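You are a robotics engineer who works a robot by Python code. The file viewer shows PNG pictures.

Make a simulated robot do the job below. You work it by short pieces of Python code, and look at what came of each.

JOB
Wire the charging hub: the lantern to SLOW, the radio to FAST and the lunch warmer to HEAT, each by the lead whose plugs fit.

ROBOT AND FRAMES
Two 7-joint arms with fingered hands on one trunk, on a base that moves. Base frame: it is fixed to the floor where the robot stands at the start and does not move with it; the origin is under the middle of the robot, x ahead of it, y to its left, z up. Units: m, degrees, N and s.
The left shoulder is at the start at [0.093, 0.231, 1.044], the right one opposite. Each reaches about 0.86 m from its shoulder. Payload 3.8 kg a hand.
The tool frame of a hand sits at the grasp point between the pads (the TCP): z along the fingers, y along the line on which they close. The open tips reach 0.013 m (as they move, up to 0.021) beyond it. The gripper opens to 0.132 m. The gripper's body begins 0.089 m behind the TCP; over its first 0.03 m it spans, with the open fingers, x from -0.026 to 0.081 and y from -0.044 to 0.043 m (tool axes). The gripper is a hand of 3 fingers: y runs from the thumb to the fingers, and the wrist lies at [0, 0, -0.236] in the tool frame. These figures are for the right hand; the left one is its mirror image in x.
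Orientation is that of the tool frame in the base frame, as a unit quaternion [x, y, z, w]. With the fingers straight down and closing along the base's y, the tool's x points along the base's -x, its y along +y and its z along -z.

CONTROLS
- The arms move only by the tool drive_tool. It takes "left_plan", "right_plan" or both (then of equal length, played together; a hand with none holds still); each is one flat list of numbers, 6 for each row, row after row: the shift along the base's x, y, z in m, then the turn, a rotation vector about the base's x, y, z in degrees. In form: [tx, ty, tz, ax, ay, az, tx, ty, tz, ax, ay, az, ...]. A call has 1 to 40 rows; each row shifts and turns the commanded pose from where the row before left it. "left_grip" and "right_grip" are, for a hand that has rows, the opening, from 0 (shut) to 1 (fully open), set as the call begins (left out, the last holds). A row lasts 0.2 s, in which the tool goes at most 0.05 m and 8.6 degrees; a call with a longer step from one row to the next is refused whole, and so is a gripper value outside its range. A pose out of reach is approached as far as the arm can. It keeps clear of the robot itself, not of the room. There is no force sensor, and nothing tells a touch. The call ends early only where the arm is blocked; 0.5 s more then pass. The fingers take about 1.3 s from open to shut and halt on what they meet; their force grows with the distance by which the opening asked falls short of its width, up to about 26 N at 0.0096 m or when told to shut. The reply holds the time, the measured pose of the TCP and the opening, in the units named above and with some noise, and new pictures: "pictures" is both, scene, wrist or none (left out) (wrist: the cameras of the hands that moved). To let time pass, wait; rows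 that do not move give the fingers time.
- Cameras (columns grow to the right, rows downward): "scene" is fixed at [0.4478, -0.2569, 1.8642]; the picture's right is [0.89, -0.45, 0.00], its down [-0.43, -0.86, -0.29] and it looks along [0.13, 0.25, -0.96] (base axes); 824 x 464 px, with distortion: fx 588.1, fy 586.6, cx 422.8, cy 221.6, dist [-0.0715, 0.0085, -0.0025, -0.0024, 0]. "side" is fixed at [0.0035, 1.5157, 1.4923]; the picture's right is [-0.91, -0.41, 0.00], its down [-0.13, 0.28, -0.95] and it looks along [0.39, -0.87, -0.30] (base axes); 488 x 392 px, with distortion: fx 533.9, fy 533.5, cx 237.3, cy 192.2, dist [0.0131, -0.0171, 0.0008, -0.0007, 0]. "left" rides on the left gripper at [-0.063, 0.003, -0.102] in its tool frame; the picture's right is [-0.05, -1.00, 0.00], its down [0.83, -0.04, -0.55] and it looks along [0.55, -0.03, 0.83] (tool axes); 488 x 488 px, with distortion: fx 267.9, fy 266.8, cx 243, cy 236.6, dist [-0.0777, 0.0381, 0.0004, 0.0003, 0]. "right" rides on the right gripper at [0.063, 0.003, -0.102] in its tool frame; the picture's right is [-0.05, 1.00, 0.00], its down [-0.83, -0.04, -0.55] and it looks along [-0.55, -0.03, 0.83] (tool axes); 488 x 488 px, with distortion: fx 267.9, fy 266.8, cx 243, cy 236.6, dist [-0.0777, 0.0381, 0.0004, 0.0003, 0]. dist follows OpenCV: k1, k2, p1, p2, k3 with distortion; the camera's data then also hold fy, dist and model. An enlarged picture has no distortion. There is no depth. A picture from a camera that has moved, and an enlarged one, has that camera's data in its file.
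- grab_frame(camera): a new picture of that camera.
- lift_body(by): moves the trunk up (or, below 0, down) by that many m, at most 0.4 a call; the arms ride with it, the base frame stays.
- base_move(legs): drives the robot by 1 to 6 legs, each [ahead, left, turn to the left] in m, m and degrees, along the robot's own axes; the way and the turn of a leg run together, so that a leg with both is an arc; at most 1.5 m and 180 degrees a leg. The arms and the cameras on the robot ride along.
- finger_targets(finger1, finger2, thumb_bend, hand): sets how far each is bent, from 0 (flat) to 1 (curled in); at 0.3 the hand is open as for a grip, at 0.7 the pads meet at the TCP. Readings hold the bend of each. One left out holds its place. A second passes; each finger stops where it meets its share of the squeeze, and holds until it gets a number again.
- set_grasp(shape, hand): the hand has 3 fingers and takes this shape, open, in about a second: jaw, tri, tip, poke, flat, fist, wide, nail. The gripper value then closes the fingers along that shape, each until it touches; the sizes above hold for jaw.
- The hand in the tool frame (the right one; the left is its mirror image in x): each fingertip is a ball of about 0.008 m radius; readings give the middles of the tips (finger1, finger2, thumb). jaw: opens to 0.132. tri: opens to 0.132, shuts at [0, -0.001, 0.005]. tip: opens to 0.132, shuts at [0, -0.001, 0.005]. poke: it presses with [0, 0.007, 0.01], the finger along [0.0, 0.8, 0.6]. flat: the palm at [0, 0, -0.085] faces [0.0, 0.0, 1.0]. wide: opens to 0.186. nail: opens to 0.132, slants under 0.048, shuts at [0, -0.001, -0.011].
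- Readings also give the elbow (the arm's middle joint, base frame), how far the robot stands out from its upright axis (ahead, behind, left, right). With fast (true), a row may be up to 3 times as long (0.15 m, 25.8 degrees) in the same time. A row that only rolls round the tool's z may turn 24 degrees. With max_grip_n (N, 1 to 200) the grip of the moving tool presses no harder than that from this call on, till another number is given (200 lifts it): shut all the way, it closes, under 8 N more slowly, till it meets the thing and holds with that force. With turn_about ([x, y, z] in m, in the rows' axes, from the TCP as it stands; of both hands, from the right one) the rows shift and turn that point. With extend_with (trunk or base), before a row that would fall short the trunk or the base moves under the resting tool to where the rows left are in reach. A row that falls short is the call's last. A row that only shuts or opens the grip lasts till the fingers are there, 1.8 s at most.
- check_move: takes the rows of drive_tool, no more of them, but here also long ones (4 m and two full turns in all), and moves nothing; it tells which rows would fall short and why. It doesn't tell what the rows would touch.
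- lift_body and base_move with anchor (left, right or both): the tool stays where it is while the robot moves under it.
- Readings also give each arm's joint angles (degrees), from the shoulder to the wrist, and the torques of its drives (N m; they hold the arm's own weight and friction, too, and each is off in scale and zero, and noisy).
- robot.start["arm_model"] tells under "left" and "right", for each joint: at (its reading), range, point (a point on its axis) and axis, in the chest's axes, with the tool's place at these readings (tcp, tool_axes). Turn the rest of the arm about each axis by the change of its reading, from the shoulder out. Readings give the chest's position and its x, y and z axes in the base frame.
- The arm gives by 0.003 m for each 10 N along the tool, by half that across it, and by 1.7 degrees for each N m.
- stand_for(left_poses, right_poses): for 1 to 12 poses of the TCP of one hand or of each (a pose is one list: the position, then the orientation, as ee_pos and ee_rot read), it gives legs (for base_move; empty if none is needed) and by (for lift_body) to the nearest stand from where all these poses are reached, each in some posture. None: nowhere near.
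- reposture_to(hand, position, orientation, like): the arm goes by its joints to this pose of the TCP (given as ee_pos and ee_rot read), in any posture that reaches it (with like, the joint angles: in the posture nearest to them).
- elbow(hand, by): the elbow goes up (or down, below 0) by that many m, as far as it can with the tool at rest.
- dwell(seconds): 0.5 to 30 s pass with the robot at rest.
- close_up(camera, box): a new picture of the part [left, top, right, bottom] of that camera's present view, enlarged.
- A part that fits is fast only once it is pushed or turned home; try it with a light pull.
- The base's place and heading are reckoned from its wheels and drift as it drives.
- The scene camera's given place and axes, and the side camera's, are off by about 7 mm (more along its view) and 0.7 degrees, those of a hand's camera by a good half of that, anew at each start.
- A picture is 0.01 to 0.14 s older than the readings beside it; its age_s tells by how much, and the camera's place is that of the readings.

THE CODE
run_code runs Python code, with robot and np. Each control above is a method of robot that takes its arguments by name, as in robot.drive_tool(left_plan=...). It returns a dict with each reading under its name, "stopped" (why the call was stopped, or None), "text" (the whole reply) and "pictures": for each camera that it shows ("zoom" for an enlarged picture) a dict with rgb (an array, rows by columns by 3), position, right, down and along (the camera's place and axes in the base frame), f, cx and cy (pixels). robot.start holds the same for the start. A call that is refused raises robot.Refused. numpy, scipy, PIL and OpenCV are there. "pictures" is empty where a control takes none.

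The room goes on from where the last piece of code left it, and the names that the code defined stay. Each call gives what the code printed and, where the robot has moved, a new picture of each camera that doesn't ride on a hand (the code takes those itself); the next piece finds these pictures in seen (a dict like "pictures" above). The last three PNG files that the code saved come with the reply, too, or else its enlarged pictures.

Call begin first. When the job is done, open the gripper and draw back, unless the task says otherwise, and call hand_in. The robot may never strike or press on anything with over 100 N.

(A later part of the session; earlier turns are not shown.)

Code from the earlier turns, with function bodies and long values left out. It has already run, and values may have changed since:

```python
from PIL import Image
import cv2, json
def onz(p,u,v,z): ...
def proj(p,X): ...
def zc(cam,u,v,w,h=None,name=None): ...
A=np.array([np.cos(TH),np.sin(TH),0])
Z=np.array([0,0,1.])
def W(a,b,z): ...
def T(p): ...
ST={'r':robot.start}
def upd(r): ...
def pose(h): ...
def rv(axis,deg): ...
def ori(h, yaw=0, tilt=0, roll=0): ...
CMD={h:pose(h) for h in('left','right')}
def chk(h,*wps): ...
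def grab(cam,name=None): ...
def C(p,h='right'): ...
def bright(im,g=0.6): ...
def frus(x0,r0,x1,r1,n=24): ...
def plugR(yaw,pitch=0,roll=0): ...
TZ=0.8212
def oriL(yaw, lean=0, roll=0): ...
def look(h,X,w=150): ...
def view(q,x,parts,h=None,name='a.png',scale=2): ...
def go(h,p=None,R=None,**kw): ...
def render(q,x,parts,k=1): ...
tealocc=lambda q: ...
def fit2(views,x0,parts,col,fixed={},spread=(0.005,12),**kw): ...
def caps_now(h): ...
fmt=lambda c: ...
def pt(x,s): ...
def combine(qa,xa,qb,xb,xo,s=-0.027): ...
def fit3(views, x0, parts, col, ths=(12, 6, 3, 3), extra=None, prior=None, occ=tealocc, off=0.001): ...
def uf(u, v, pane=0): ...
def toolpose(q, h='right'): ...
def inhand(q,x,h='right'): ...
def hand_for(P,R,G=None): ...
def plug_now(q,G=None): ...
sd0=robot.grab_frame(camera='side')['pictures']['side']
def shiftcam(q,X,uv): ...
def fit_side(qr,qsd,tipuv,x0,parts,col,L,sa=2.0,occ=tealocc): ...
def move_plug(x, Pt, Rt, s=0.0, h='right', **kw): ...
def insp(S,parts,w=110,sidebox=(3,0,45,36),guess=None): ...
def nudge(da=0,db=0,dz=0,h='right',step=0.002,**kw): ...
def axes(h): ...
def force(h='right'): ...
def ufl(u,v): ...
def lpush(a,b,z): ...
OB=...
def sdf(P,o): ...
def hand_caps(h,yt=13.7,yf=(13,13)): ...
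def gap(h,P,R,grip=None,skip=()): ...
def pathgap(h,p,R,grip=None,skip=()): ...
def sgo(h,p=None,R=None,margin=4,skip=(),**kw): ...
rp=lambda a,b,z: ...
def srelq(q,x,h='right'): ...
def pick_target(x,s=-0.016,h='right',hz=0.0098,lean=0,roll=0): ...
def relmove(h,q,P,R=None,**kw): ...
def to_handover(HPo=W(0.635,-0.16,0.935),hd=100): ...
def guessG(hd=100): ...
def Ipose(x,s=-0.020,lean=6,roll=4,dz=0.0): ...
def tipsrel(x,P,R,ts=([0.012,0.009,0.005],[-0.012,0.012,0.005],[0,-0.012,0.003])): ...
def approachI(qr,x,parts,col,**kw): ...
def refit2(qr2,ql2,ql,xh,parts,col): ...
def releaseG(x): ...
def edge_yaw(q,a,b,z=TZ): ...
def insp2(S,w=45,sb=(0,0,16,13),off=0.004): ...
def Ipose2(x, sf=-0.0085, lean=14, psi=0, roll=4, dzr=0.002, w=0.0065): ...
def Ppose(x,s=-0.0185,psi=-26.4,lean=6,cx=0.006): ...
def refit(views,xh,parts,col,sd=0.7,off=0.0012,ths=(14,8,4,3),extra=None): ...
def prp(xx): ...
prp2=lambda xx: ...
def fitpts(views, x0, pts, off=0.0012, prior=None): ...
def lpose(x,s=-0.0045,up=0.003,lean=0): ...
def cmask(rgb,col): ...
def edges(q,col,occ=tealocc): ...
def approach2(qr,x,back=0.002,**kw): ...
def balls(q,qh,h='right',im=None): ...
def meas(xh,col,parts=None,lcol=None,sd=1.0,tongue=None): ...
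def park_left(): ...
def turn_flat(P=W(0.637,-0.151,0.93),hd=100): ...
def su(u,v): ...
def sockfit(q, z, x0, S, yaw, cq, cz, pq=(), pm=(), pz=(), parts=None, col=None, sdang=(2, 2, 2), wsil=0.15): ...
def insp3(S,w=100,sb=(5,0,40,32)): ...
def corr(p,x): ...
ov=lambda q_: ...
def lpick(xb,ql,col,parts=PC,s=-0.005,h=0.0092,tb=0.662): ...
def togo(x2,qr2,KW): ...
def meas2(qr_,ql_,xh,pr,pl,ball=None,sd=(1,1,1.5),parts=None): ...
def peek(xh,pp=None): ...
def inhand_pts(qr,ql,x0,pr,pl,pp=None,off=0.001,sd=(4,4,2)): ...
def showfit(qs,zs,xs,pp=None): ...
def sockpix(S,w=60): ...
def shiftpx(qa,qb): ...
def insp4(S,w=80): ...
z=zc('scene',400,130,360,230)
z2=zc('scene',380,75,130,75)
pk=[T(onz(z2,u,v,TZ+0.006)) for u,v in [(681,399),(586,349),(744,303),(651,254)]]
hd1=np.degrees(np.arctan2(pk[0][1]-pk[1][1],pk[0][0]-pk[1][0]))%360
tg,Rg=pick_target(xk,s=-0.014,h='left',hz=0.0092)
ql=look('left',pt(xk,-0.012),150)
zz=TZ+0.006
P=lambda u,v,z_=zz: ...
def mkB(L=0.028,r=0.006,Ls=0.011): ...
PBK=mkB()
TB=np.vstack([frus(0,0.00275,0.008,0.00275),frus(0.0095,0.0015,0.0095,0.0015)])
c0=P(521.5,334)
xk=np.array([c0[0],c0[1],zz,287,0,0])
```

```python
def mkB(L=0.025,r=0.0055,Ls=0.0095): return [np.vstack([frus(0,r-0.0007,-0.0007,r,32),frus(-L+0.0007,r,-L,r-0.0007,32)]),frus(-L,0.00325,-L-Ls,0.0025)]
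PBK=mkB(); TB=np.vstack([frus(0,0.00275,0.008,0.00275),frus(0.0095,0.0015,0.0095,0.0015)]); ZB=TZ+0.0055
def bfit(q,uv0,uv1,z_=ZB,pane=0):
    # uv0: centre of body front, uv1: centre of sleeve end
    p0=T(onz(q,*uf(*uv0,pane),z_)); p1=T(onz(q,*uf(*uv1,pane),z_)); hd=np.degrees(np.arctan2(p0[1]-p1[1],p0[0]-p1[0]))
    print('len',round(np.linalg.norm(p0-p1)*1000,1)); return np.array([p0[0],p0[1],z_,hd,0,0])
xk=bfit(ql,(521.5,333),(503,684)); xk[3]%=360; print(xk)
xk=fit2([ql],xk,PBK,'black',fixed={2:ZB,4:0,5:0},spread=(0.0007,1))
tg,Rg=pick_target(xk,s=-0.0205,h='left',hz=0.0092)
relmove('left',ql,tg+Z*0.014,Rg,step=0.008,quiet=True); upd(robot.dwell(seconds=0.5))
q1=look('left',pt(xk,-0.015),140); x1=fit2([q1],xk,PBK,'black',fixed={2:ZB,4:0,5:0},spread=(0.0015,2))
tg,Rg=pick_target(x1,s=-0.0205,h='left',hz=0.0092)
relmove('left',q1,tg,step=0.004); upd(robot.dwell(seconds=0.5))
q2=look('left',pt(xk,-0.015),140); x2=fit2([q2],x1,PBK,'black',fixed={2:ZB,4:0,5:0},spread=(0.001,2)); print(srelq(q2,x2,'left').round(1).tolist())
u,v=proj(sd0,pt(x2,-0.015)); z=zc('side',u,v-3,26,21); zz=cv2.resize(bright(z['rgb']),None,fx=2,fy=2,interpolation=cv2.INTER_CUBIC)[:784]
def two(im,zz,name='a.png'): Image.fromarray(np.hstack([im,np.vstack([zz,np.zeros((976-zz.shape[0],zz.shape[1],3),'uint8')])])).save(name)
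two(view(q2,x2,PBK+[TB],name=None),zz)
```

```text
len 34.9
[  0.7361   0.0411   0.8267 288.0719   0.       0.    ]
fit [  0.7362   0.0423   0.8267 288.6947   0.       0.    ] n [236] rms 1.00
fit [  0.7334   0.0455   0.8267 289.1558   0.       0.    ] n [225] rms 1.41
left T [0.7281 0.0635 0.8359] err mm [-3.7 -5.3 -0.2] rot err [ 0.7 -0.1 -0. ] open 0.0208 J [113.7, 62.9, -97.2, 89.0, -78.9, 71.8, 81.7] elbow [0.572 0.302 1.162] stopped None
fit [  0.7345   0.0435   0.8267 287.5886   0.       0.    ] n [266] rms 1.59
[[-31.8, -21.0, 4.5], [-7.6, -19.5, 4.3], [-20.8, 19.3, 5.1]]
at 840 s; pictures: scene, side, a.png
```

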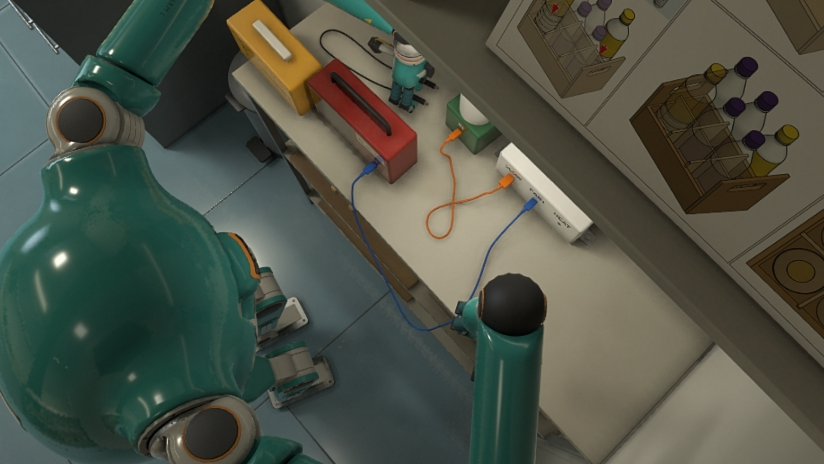

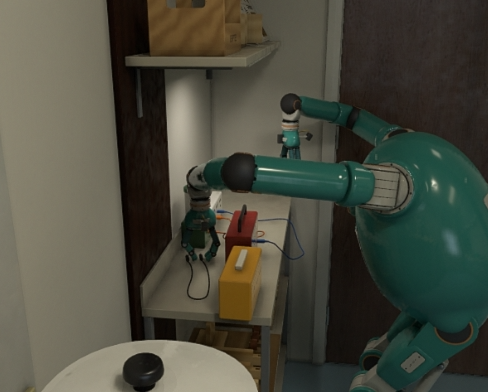

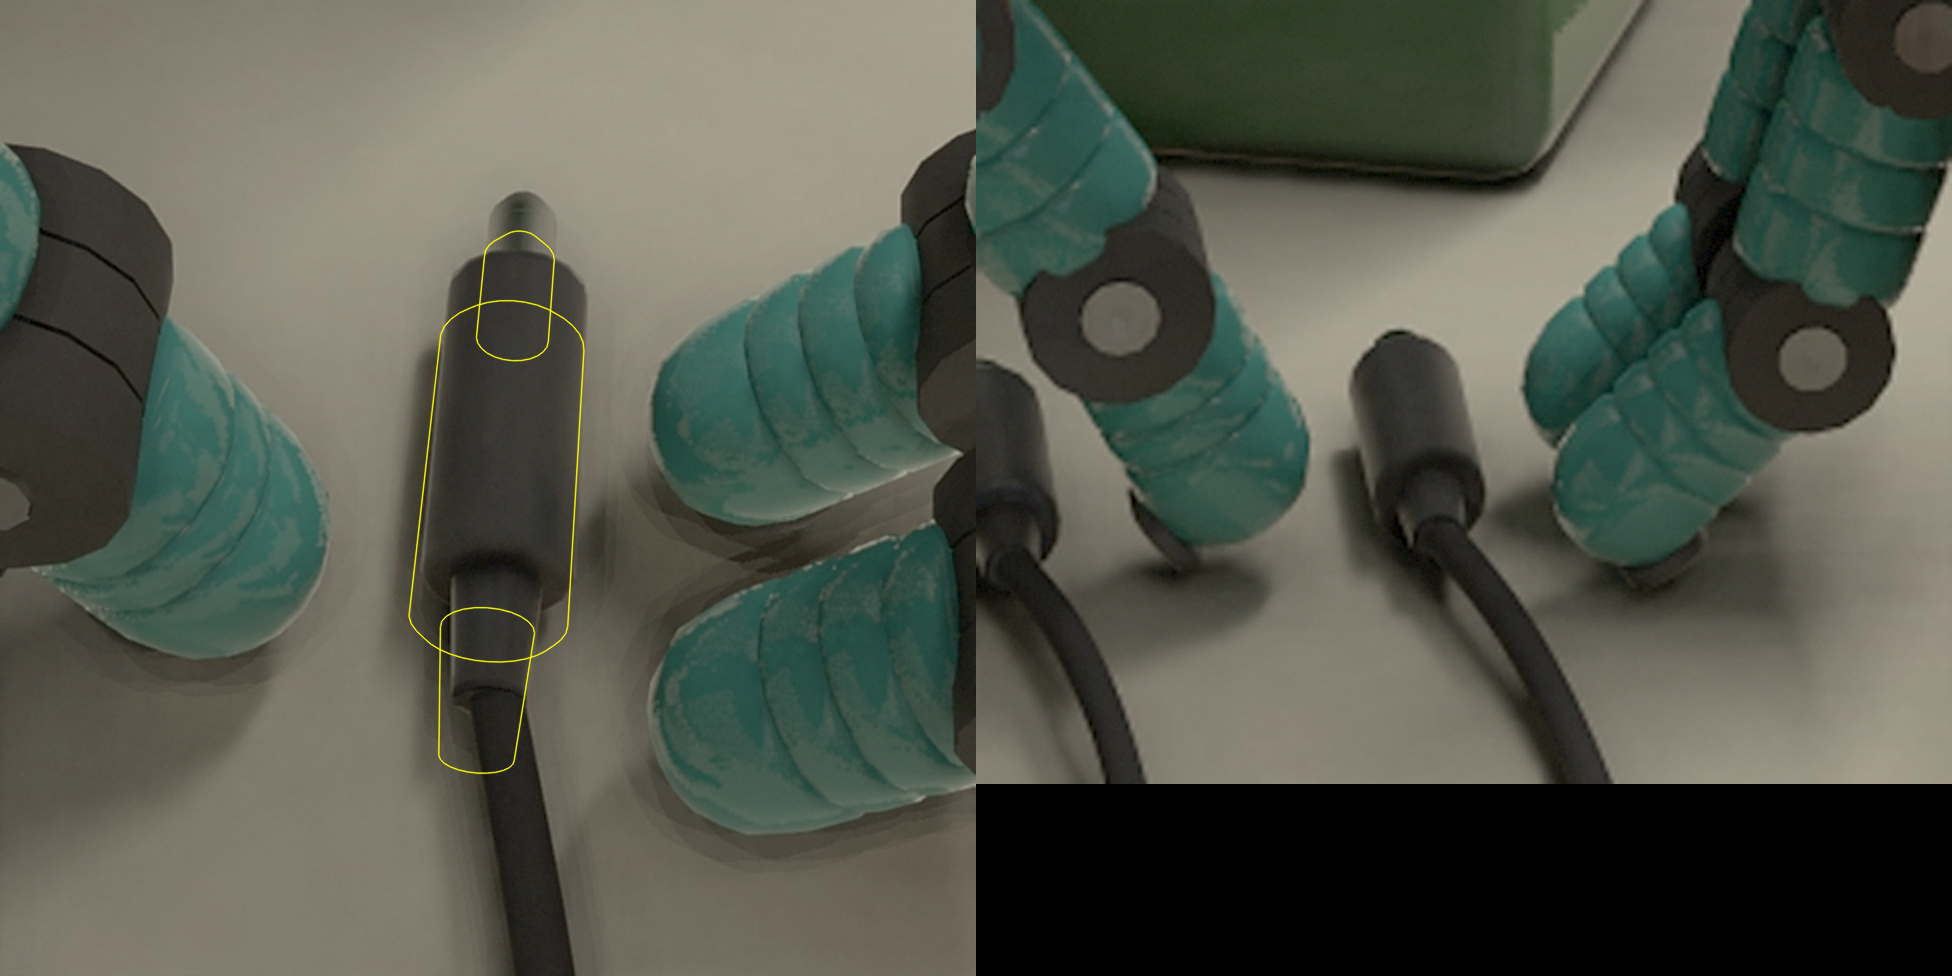

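```python
x2=bfit(q2,(517,290),(487,698)); x2[3]%=360; print(x2,srelq(q2,x2,'left').round(1).tolist())
tg,Rg=pick_target(x2,s=-0.021,h='left',hz=0.0092); d=tg-toolpose(q2,'left')[0]; print(T(d)); d[2]=-0.0005
go('left',CMD['left'][0]+d,step=0.003,quiet=True)
go('left',grip=0,max_grip_n=8); upd(robot.dwell(seconds=0.5))
def lv(X,w=140,name='a.png',h='left'):
    q=look(h,X,w); u,v=proj(sd0,X); z=zc('side',u,v-3,26,21); zz=cv2.resize(bright(z['rgb']),None,fx=2,fy=2,interpolation=cv2.INTER_CUBIC)[:784]
    two(balls(q,q,h,im=view(q,None,None,name=None)),zz,name); print(ST['r'][h+'_fingertips']); return q
q3=lv(pt(x2,-0.015))
go('left',CMD['left'][0]+Z*0.012,step=0.004,quiet=True); upd(robot.dwell(seconds=2))
q4=lv(pt(x2,-0.015)+Z*0.012,name='b.png')
```

```text
len 34.9
[  0.7358   0.039    0.8267 288.1217   0.       0.    ] [[-36.8, -20.6, 4.5], [-12.6, -19.3, 4.3], [-25.3, 19.6, 5.1]]
[ 0.0018 -0.0039 -0.0008]
left T [0.7293 0.0599 0.8367] err mm [-4.3 -5.   1.1] rot err [ 0.7 -0.1 -0. ] open 0.0006 J [113.7, 62.1, -97.0, 87.9, -78.7, 72.0, 81.4] elbow [0.573 0.294 1.159] stopped None
[[-0.0121, 0.0083, 0.0057], [0.0122, 0.01, 0.0064], [-0.0001, -0.0088, 0.0038]]
[[-0.0116, 0.0056, 0.0033], [0.0123, 0.0045, 0.0039], [0.0004, -0.0028, 0.003]]
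at 846 s; pictures: scene, side, a.png, b.png
```

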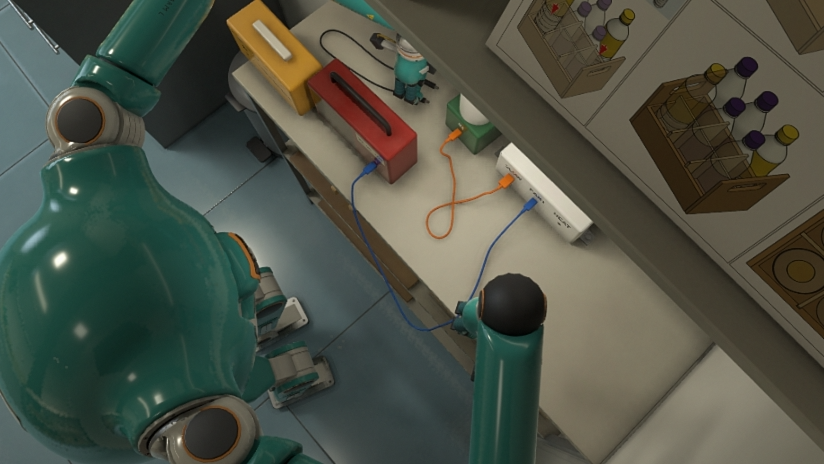

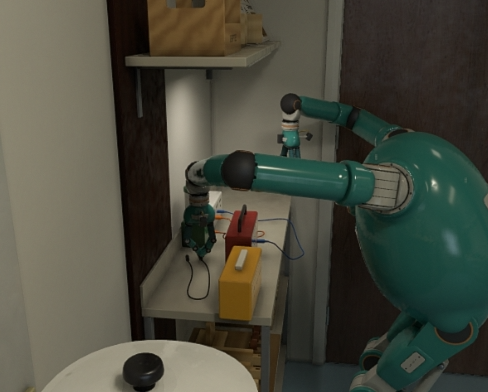

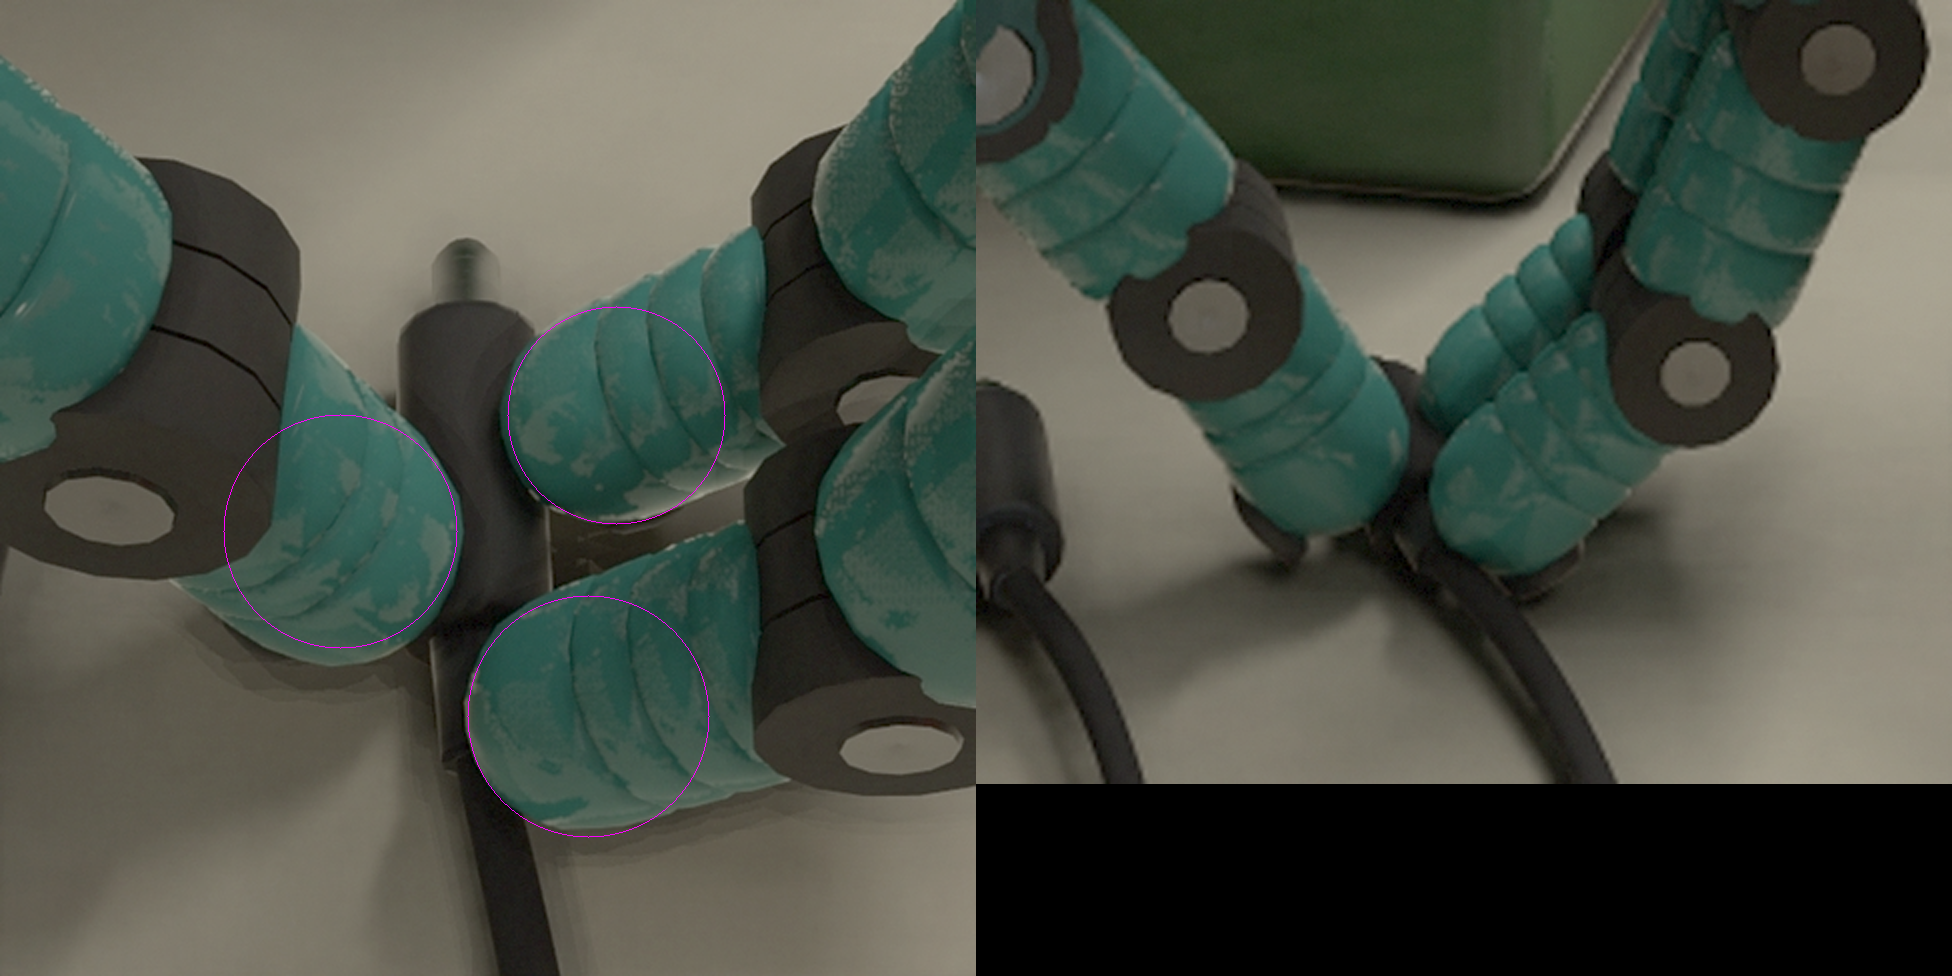

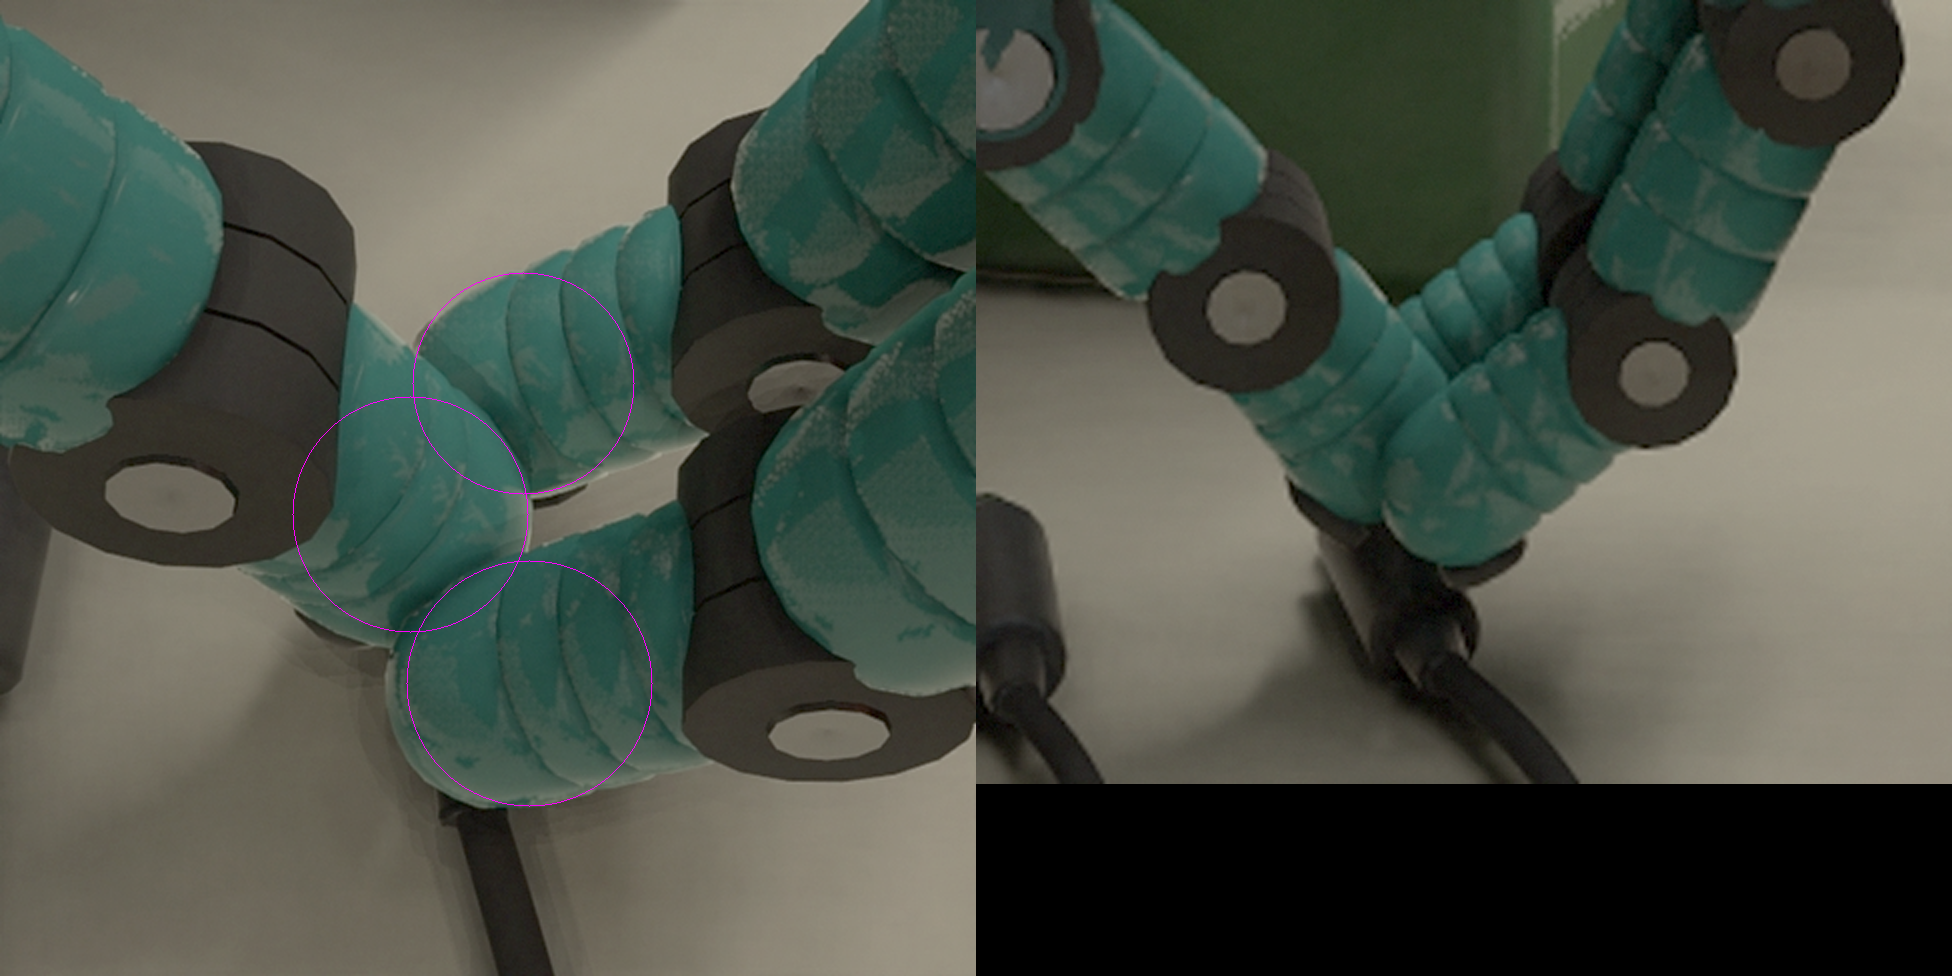

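```python
sgo('left',W(0.715,0.075,0.90),step=0.01,quiet=True,margin=0)
sgo('left',W(0.705,0.085,0.97),step=0.015,quiet=True)
print(gap('left',*CMD['left'],1.0)[:4])
```

```text
[(-0.8, 'rhandle', 'f11'), (17.9, 'radio', 'f10'), (37.9, 'wall', 'th1'), (86.2, 'splash', 'th0')]
at 849 s; pictures: scene, side
```

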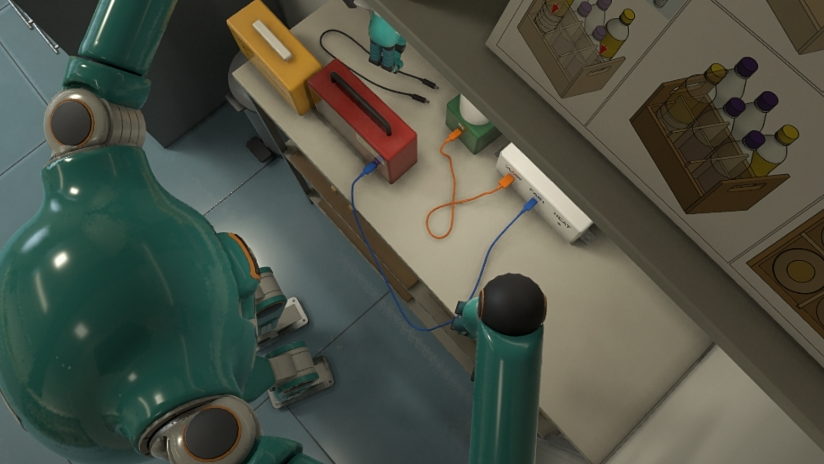

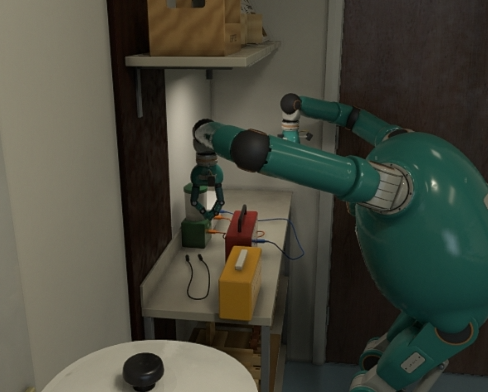

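```python
sgo('left',W(0.70,0.10,1.03),oriL(280),step=0.015,quiet=True)
print(gap('left',*CMD['left'],1.0)[:3])
r=upd(robot.set_grasp(shape='nail',hand='left'))
ims=[]
for g_ in (0.36,0.2,0.16,0.08,0.0):
    r=go('left',grip=g_,quiet=True); upd(robot.dwell(seconds=0.5)); r=ST['r']
    print(g_,r['left_fingertips'],[ (k,r[k]) for k in r if k.startswith('left') and ('open' in k or 'bend' in k)])
    X=pose('left')[0]; u,v=proj(sd0,X); z=zc('side',u,v-8,44,35); q=C(grab('left'),'left')
    ims.append(np.vstack([cv2.resize(bright(z['rgb']),(390,313)),cv2.resize(view(q,None,None,name=None)[200:800,180:780],(390,390))]))
Image.fromarray(np.hstack(ims)).save('a.png')
```

```text
[(32.7, 'rhandle', 'f10'), (40.1, 'wall', 'th1'), (65.0, 'shelf', 'wrist')]
0.36 [[-0.012, 0.0324, -0.0108], [0.0117, 0.0321, -0.0115], [-0.0003, -0.0318, -0.0126]] [('left_opening', 0.0485), ('left_bend', [0.59, 0.59, 0.42])]
0.2 [[-0.0119, 0.0212, -0.0112], [0.0122, 0.0209, -0.0111], [0.0003, -0.0217, -0.0123]] [('left_opening', 0.0269), ('left_bend', [0.67, 0.67, 0.51])]
0.16 [[-0.0118, 0.0182, -0.011], [0.0118, 0.0185, -0.0112], [0.0, -0.0194, -0.0113]] [('left_opening', 0.0206), ('left_bend', [0.7, 0.69, 0.53])]
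0.08 [[-0.0125, 0.0129, -0.0114], [0.0117, 0.0129, -0.0113], [0.0011, -0.0145, -0.011]] [('left_opening', 0.0107), ('left_bend', [0.72, 0.72, 0.57])]
0.0 [[-0.012, 0.0024, -0.0118], [0.0121, 0.0032, -0.0122], [0.0003, -0.0051, -0.0134]] [('left_opening', 0.0), ('left_bend', [0.77, 0.77, 0.88])]
at 861 s; pictures: scene, side, a.png
```

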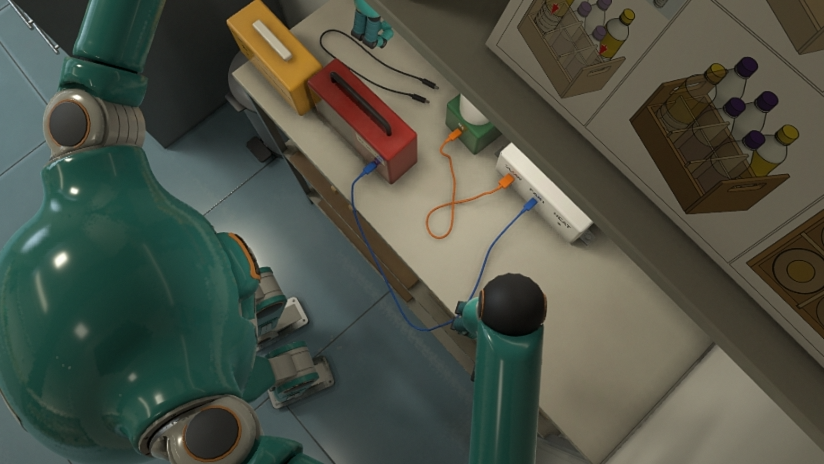

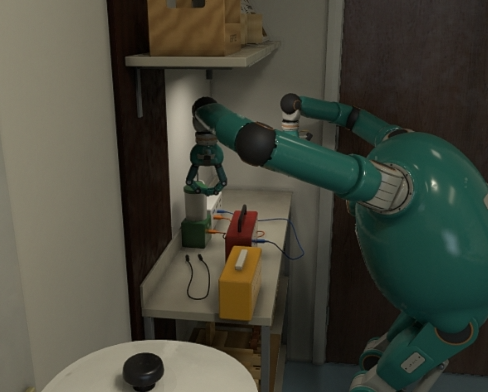

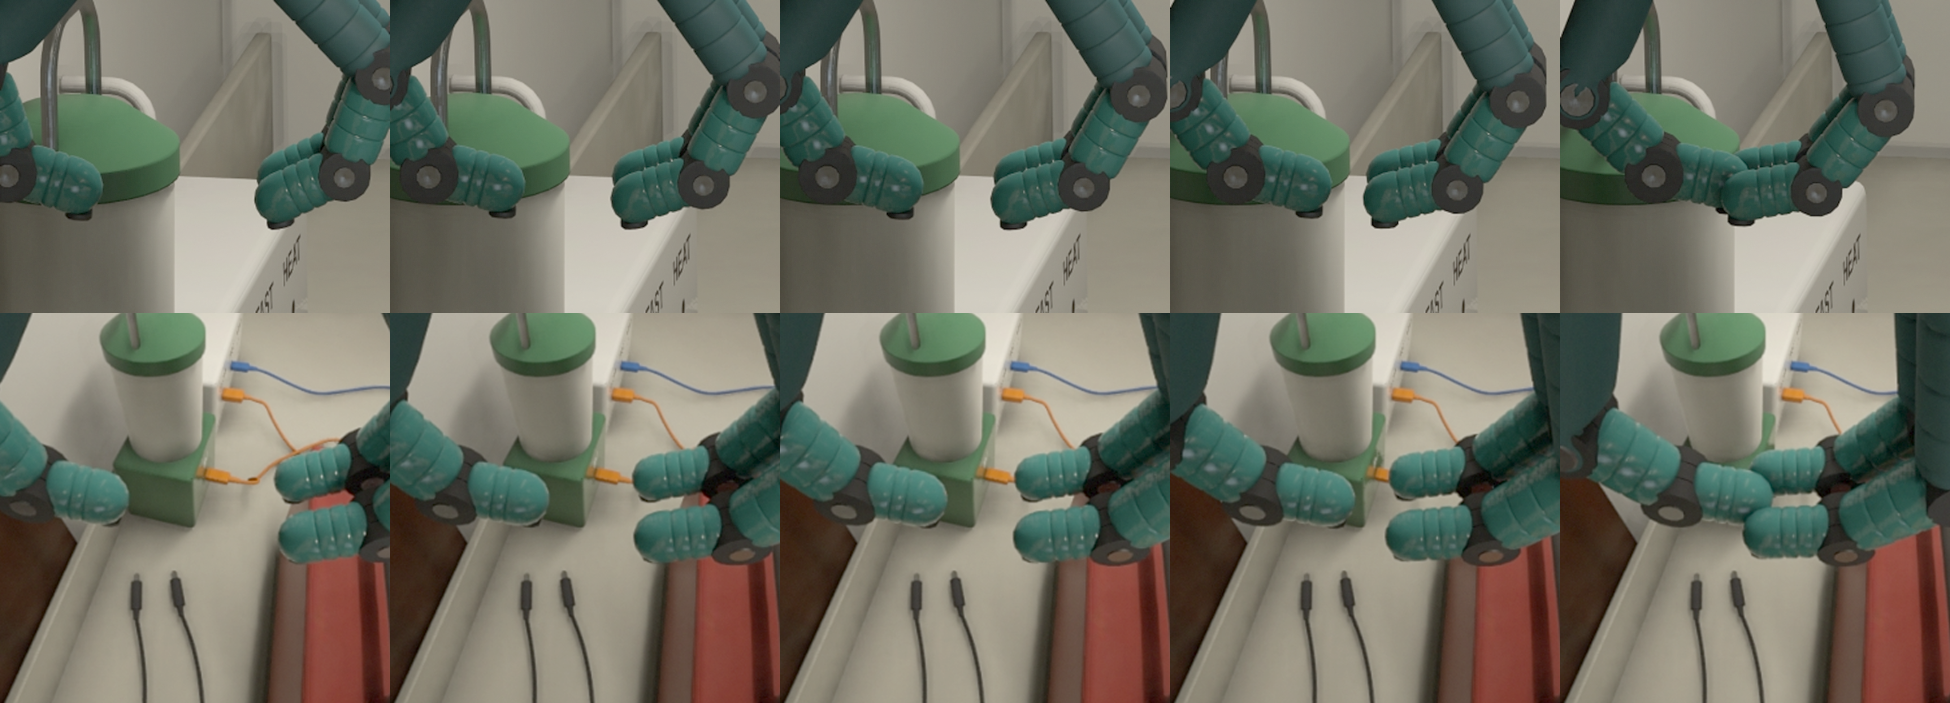

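```python
upd(robot.set_grasp(shape='jaw',hand='left')); go('left',grip=0.16,quiet=True)
z=zc('scene',380,75,160,110)
Image.fromarray(z['rgb']).save('b.png')
xk=np.array([0.737,0.040,ZB,293,0,0])
tg,Rg=pick_target(xk,s=-0.0125,h='left',hz=0.0092)
sgo('left',tg+Z*0.10,Rg,step=0.015,quiet=True)
sgo('left',tg+Z*0.02,Rg,step=0.012,quiet=True); upd(robot.dwell(seconds=0.5))
q1=look('left',pt(xk,-0.015),140); view(q1,xk,PBK+[TB])
```

```text
at 869 s; pictures: scene, side, b.png, a.png
```

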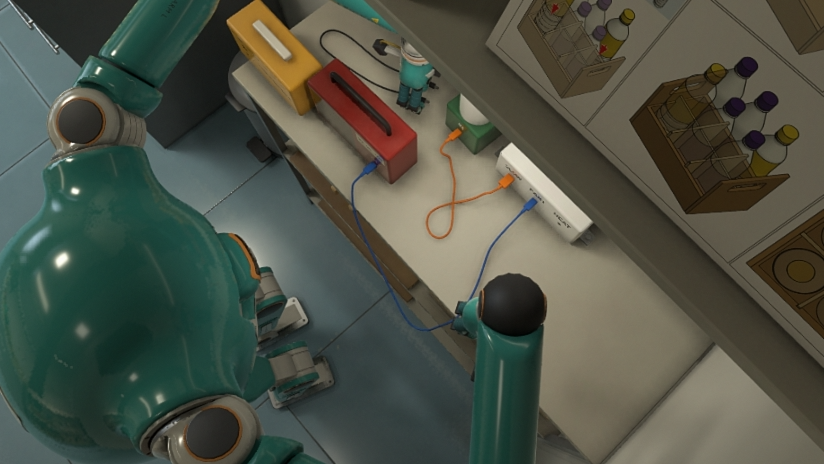

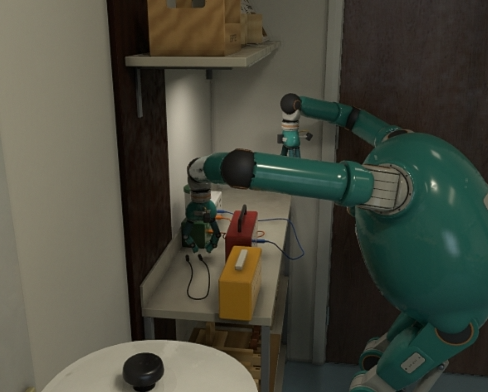

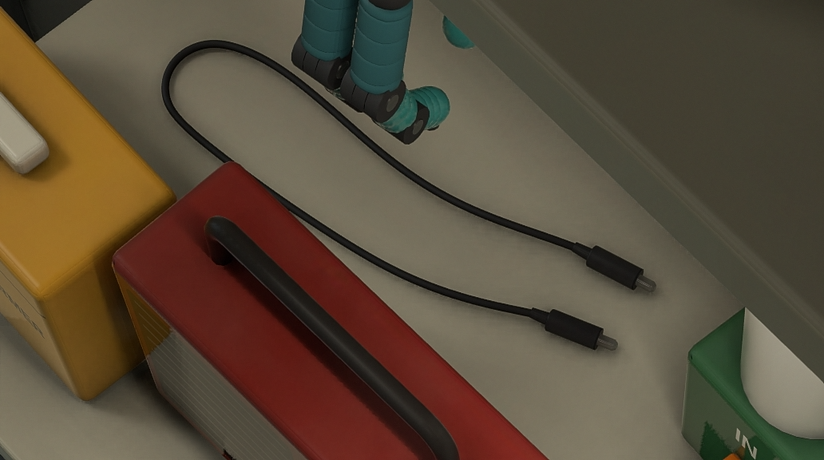

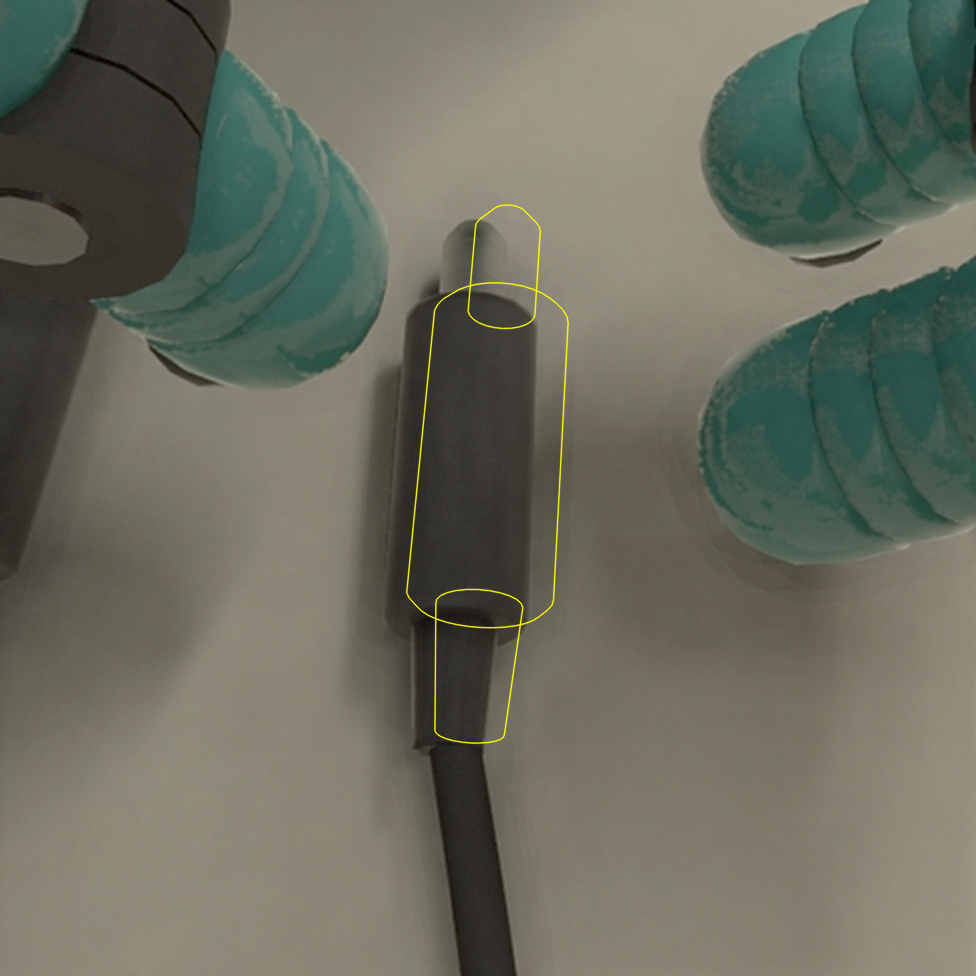

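```python
cp=np.array([T(onz(z,u,v,TZ+0.002)) for u,v in [(533,313),(470,299),(400,273),(330,234),(260,184),(200,138),(172,108),(167,80),(185,53),(215,44),(250,53),(300,83),(350,125),(400,167),(450,198),(510,226),(575,247)]])
print('cord len',np.linalg.norm(np.diff(cp,axis=0),axis=1).sum())
x1=bfit(q1,(471,324),(449,748)); x1[3]%=360; print(x1)
tg,Rg=pick_target(x1,s=-0.013,h='left',hz=0.0095)
relmove('left',q1,tg+Z*0.012,Rg,step=0.004,quiet=True)
go('left',CMD['left'][0]-Z*0.012,step=0.004,quiet=True)
go('left',grip=0,max_grip_n=4); 
q3=lv(pt(x1,-0.015),name='a.png')
go('left',CMD['left'][0]+W(-0.008,-0.040,0),rv(Z,-14)@CMD['left'][1],step=0.006,dstep=2.5); upd(robot.dwell(seconds=0.5))
q4=lv(pose('left')[0]-Z*0.008,w=200,name='b.png')
```

```text
cord len 0.4792125012355234
len 34.4
[  0.7387   0.0421   0.8267 294.7037   0.       0.    ]
left T [0.7336 0.0536 0.8377] err mm [-3.3 -4.8  1.7] rot err [ 0.2 -0.1  0.2] open 0.0058 J [115.6, 61.3, -98.5, 86.9, -77.3, 71.4, 87.2] elbow [0.574 0.288 1.16 ] stopped None
[[-0.0117, 0.0118, 0.0052], [0.0109, 0.0101, 0.0046], [-0.0001, -0.0094, 0.0042]]
left T [0.7255 0.0157 0.8377] err mm [-3.4 -2.7  1.7] rot err [0.3 0.2 0. ] open 0.0047 J [115.8, 56.1, -96.8, 85.0, -77.8, 72.7, 76.8] elbow [0.585 0.262 1.156] stopped None
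[[-0.0117, 0.0118, 0.0052], [0.0121, 0.0097, 0.0048], [-0.0003, -0.0091, 0.0027]]
at 875 s; pictures: scene, side, a.png, b.png
```

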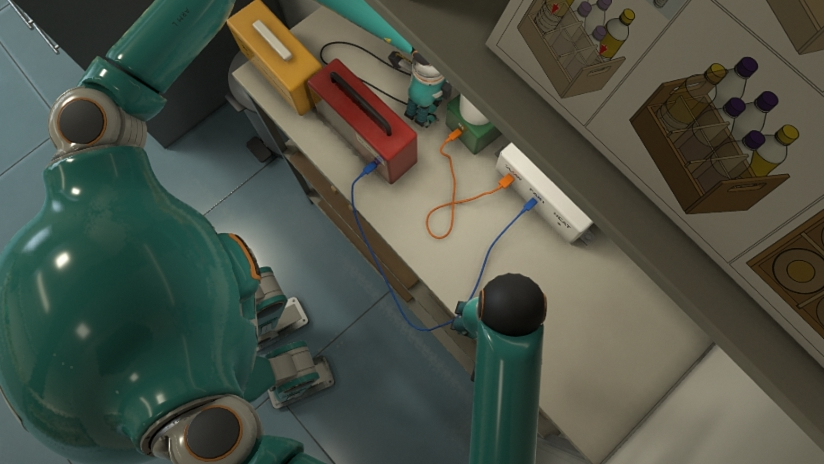

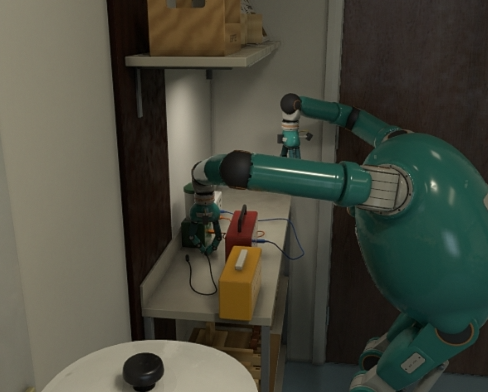

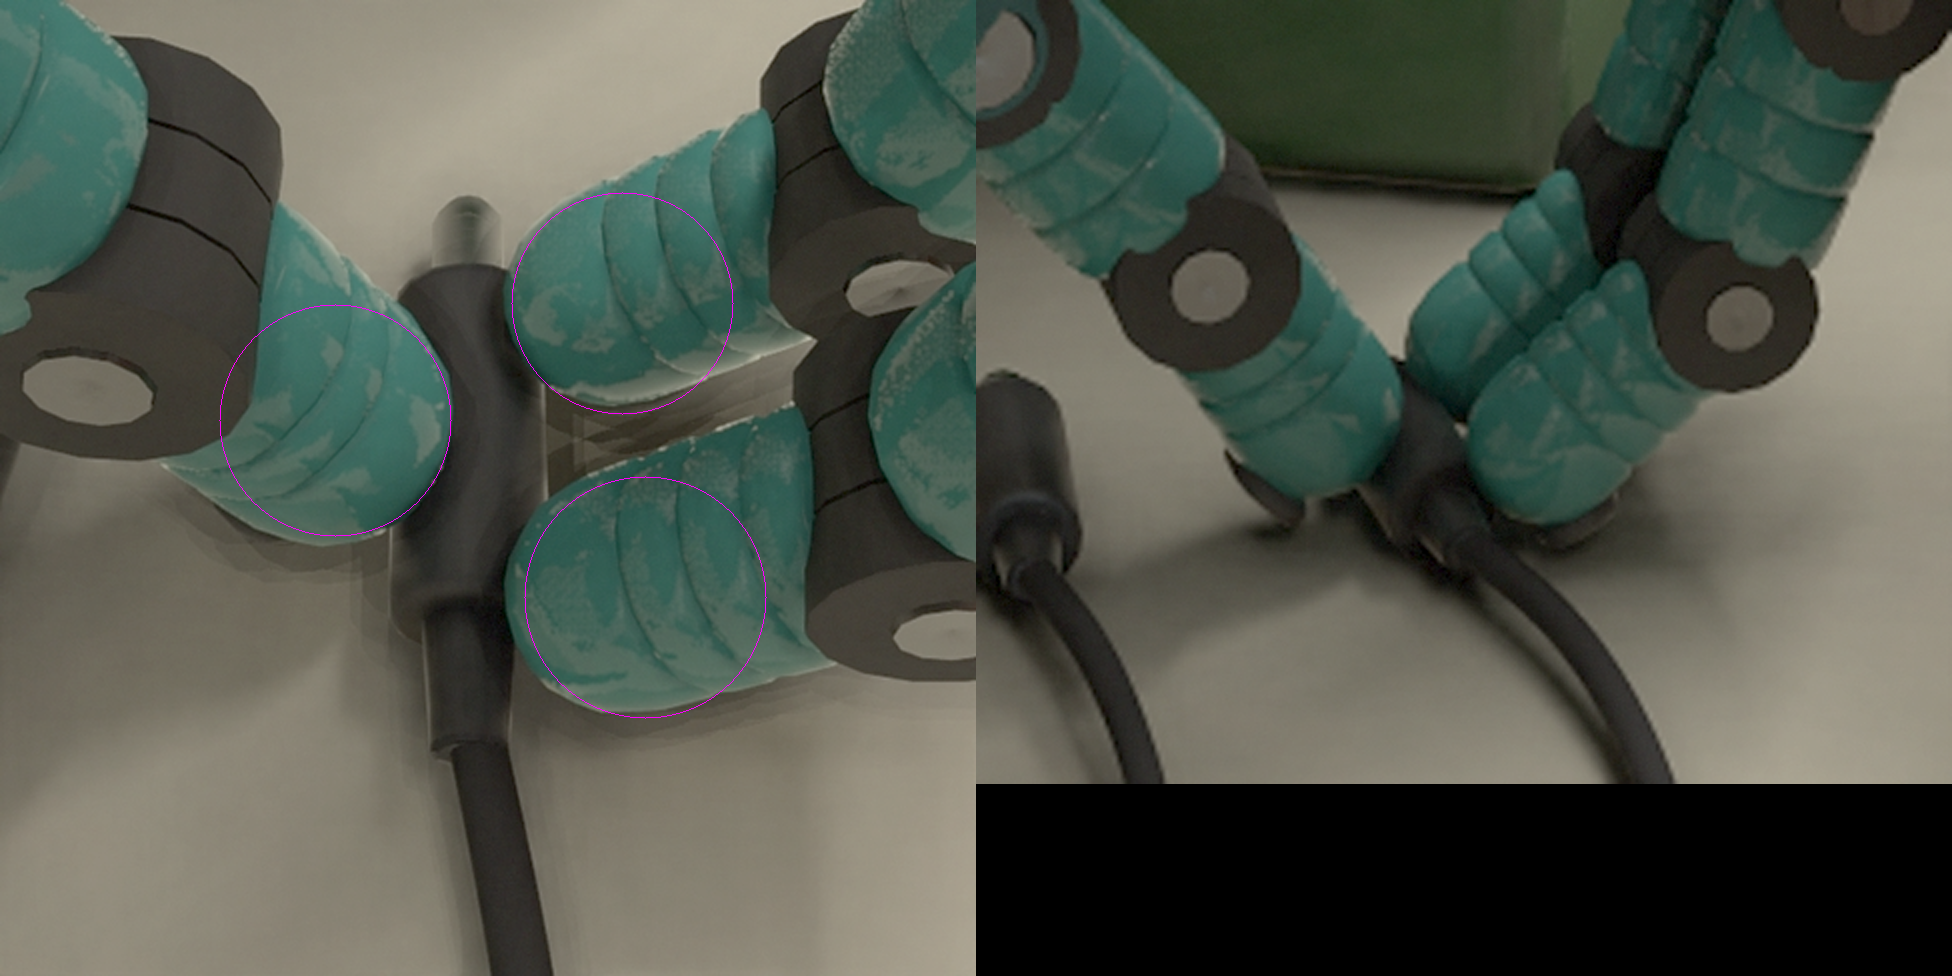

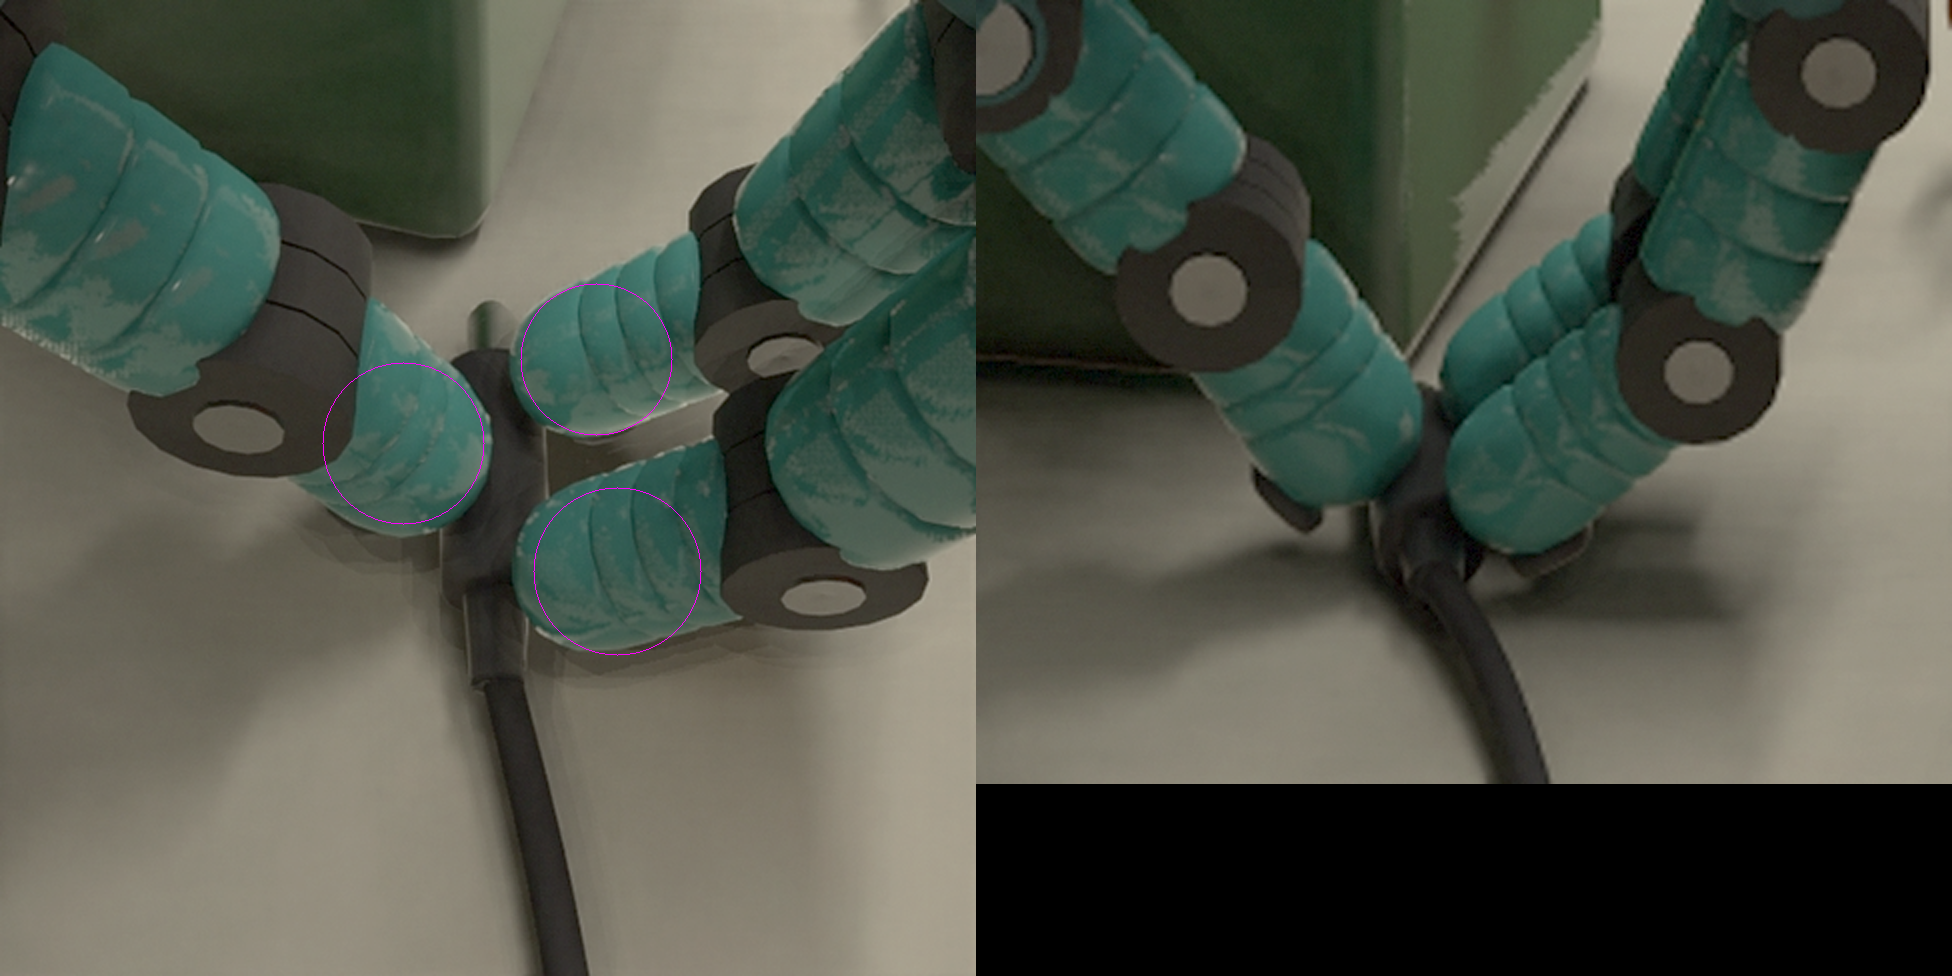

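```python
go('left',grip=0.16,quiet=True)
go('left',CMD['left'][0]+Z*0.03,step=0.008,quiet=True); upd(robot.dwell(seconds=0.5))
qa=look('left',W(0.727,0.02,ZB),150); view(qa,None,None,name='b.png')
sgo('left',W(0.715,0.05,0.95),step=0.015,quiet=True)
sgo('left',W(0.70,0.10,1.03),oriL(280),step=0.015,quiet=True)
upd(robot.set_grasp(shape='nail',hand='left')); go('left',grip=0.16,quiet=True)
def ntarget(x,s=-0.0125,h='left',dz=0.0,lean=0):
    R=ori(h,x[3],lean); t=W(*x[:3])+plugR(x[3])[:,0]*s; t[2]=TZ+0.0097+dz; return t+R[:,2]*0.011,R
xk=np.array([0.729,0.003,ZB,281,0,0])
tg,Rg=ntarget(xk); print(T(tg))
sgo('left',W(0.715,0.05,0.95),Rg,step=0.015,quiet=True)
sgo('left',tg+Z*0.06,Rg,step=0.012,quiet=True)
sgo('left',tg+Z*0.02,Rg,step=0.008,skip=('table',)); upd(robot.dwell(seconds=0.5))
q1=lv(pt(xk,-0.015),w=160)
```

```text
[0.7266 0.0153 0.8199]
left T [0.7245 0.01   0.8413] err mm [-2.1 -5.2  1.4] rot err [ 0.3 -0.  -0.2] open 0.0218 J [115.2, 55.3, -96.4, 84.6, -78.0, 72.9, 77.3] elbow [0.583 0.262 1.16 ] stopped None
[[-0.0119, 0.018, -0.0113], [0.0111, 0.0177, -0.011], [0.0, -0.02, -0.0112]]
at 891 s; pictures: scene, side, b.png, a.png
```

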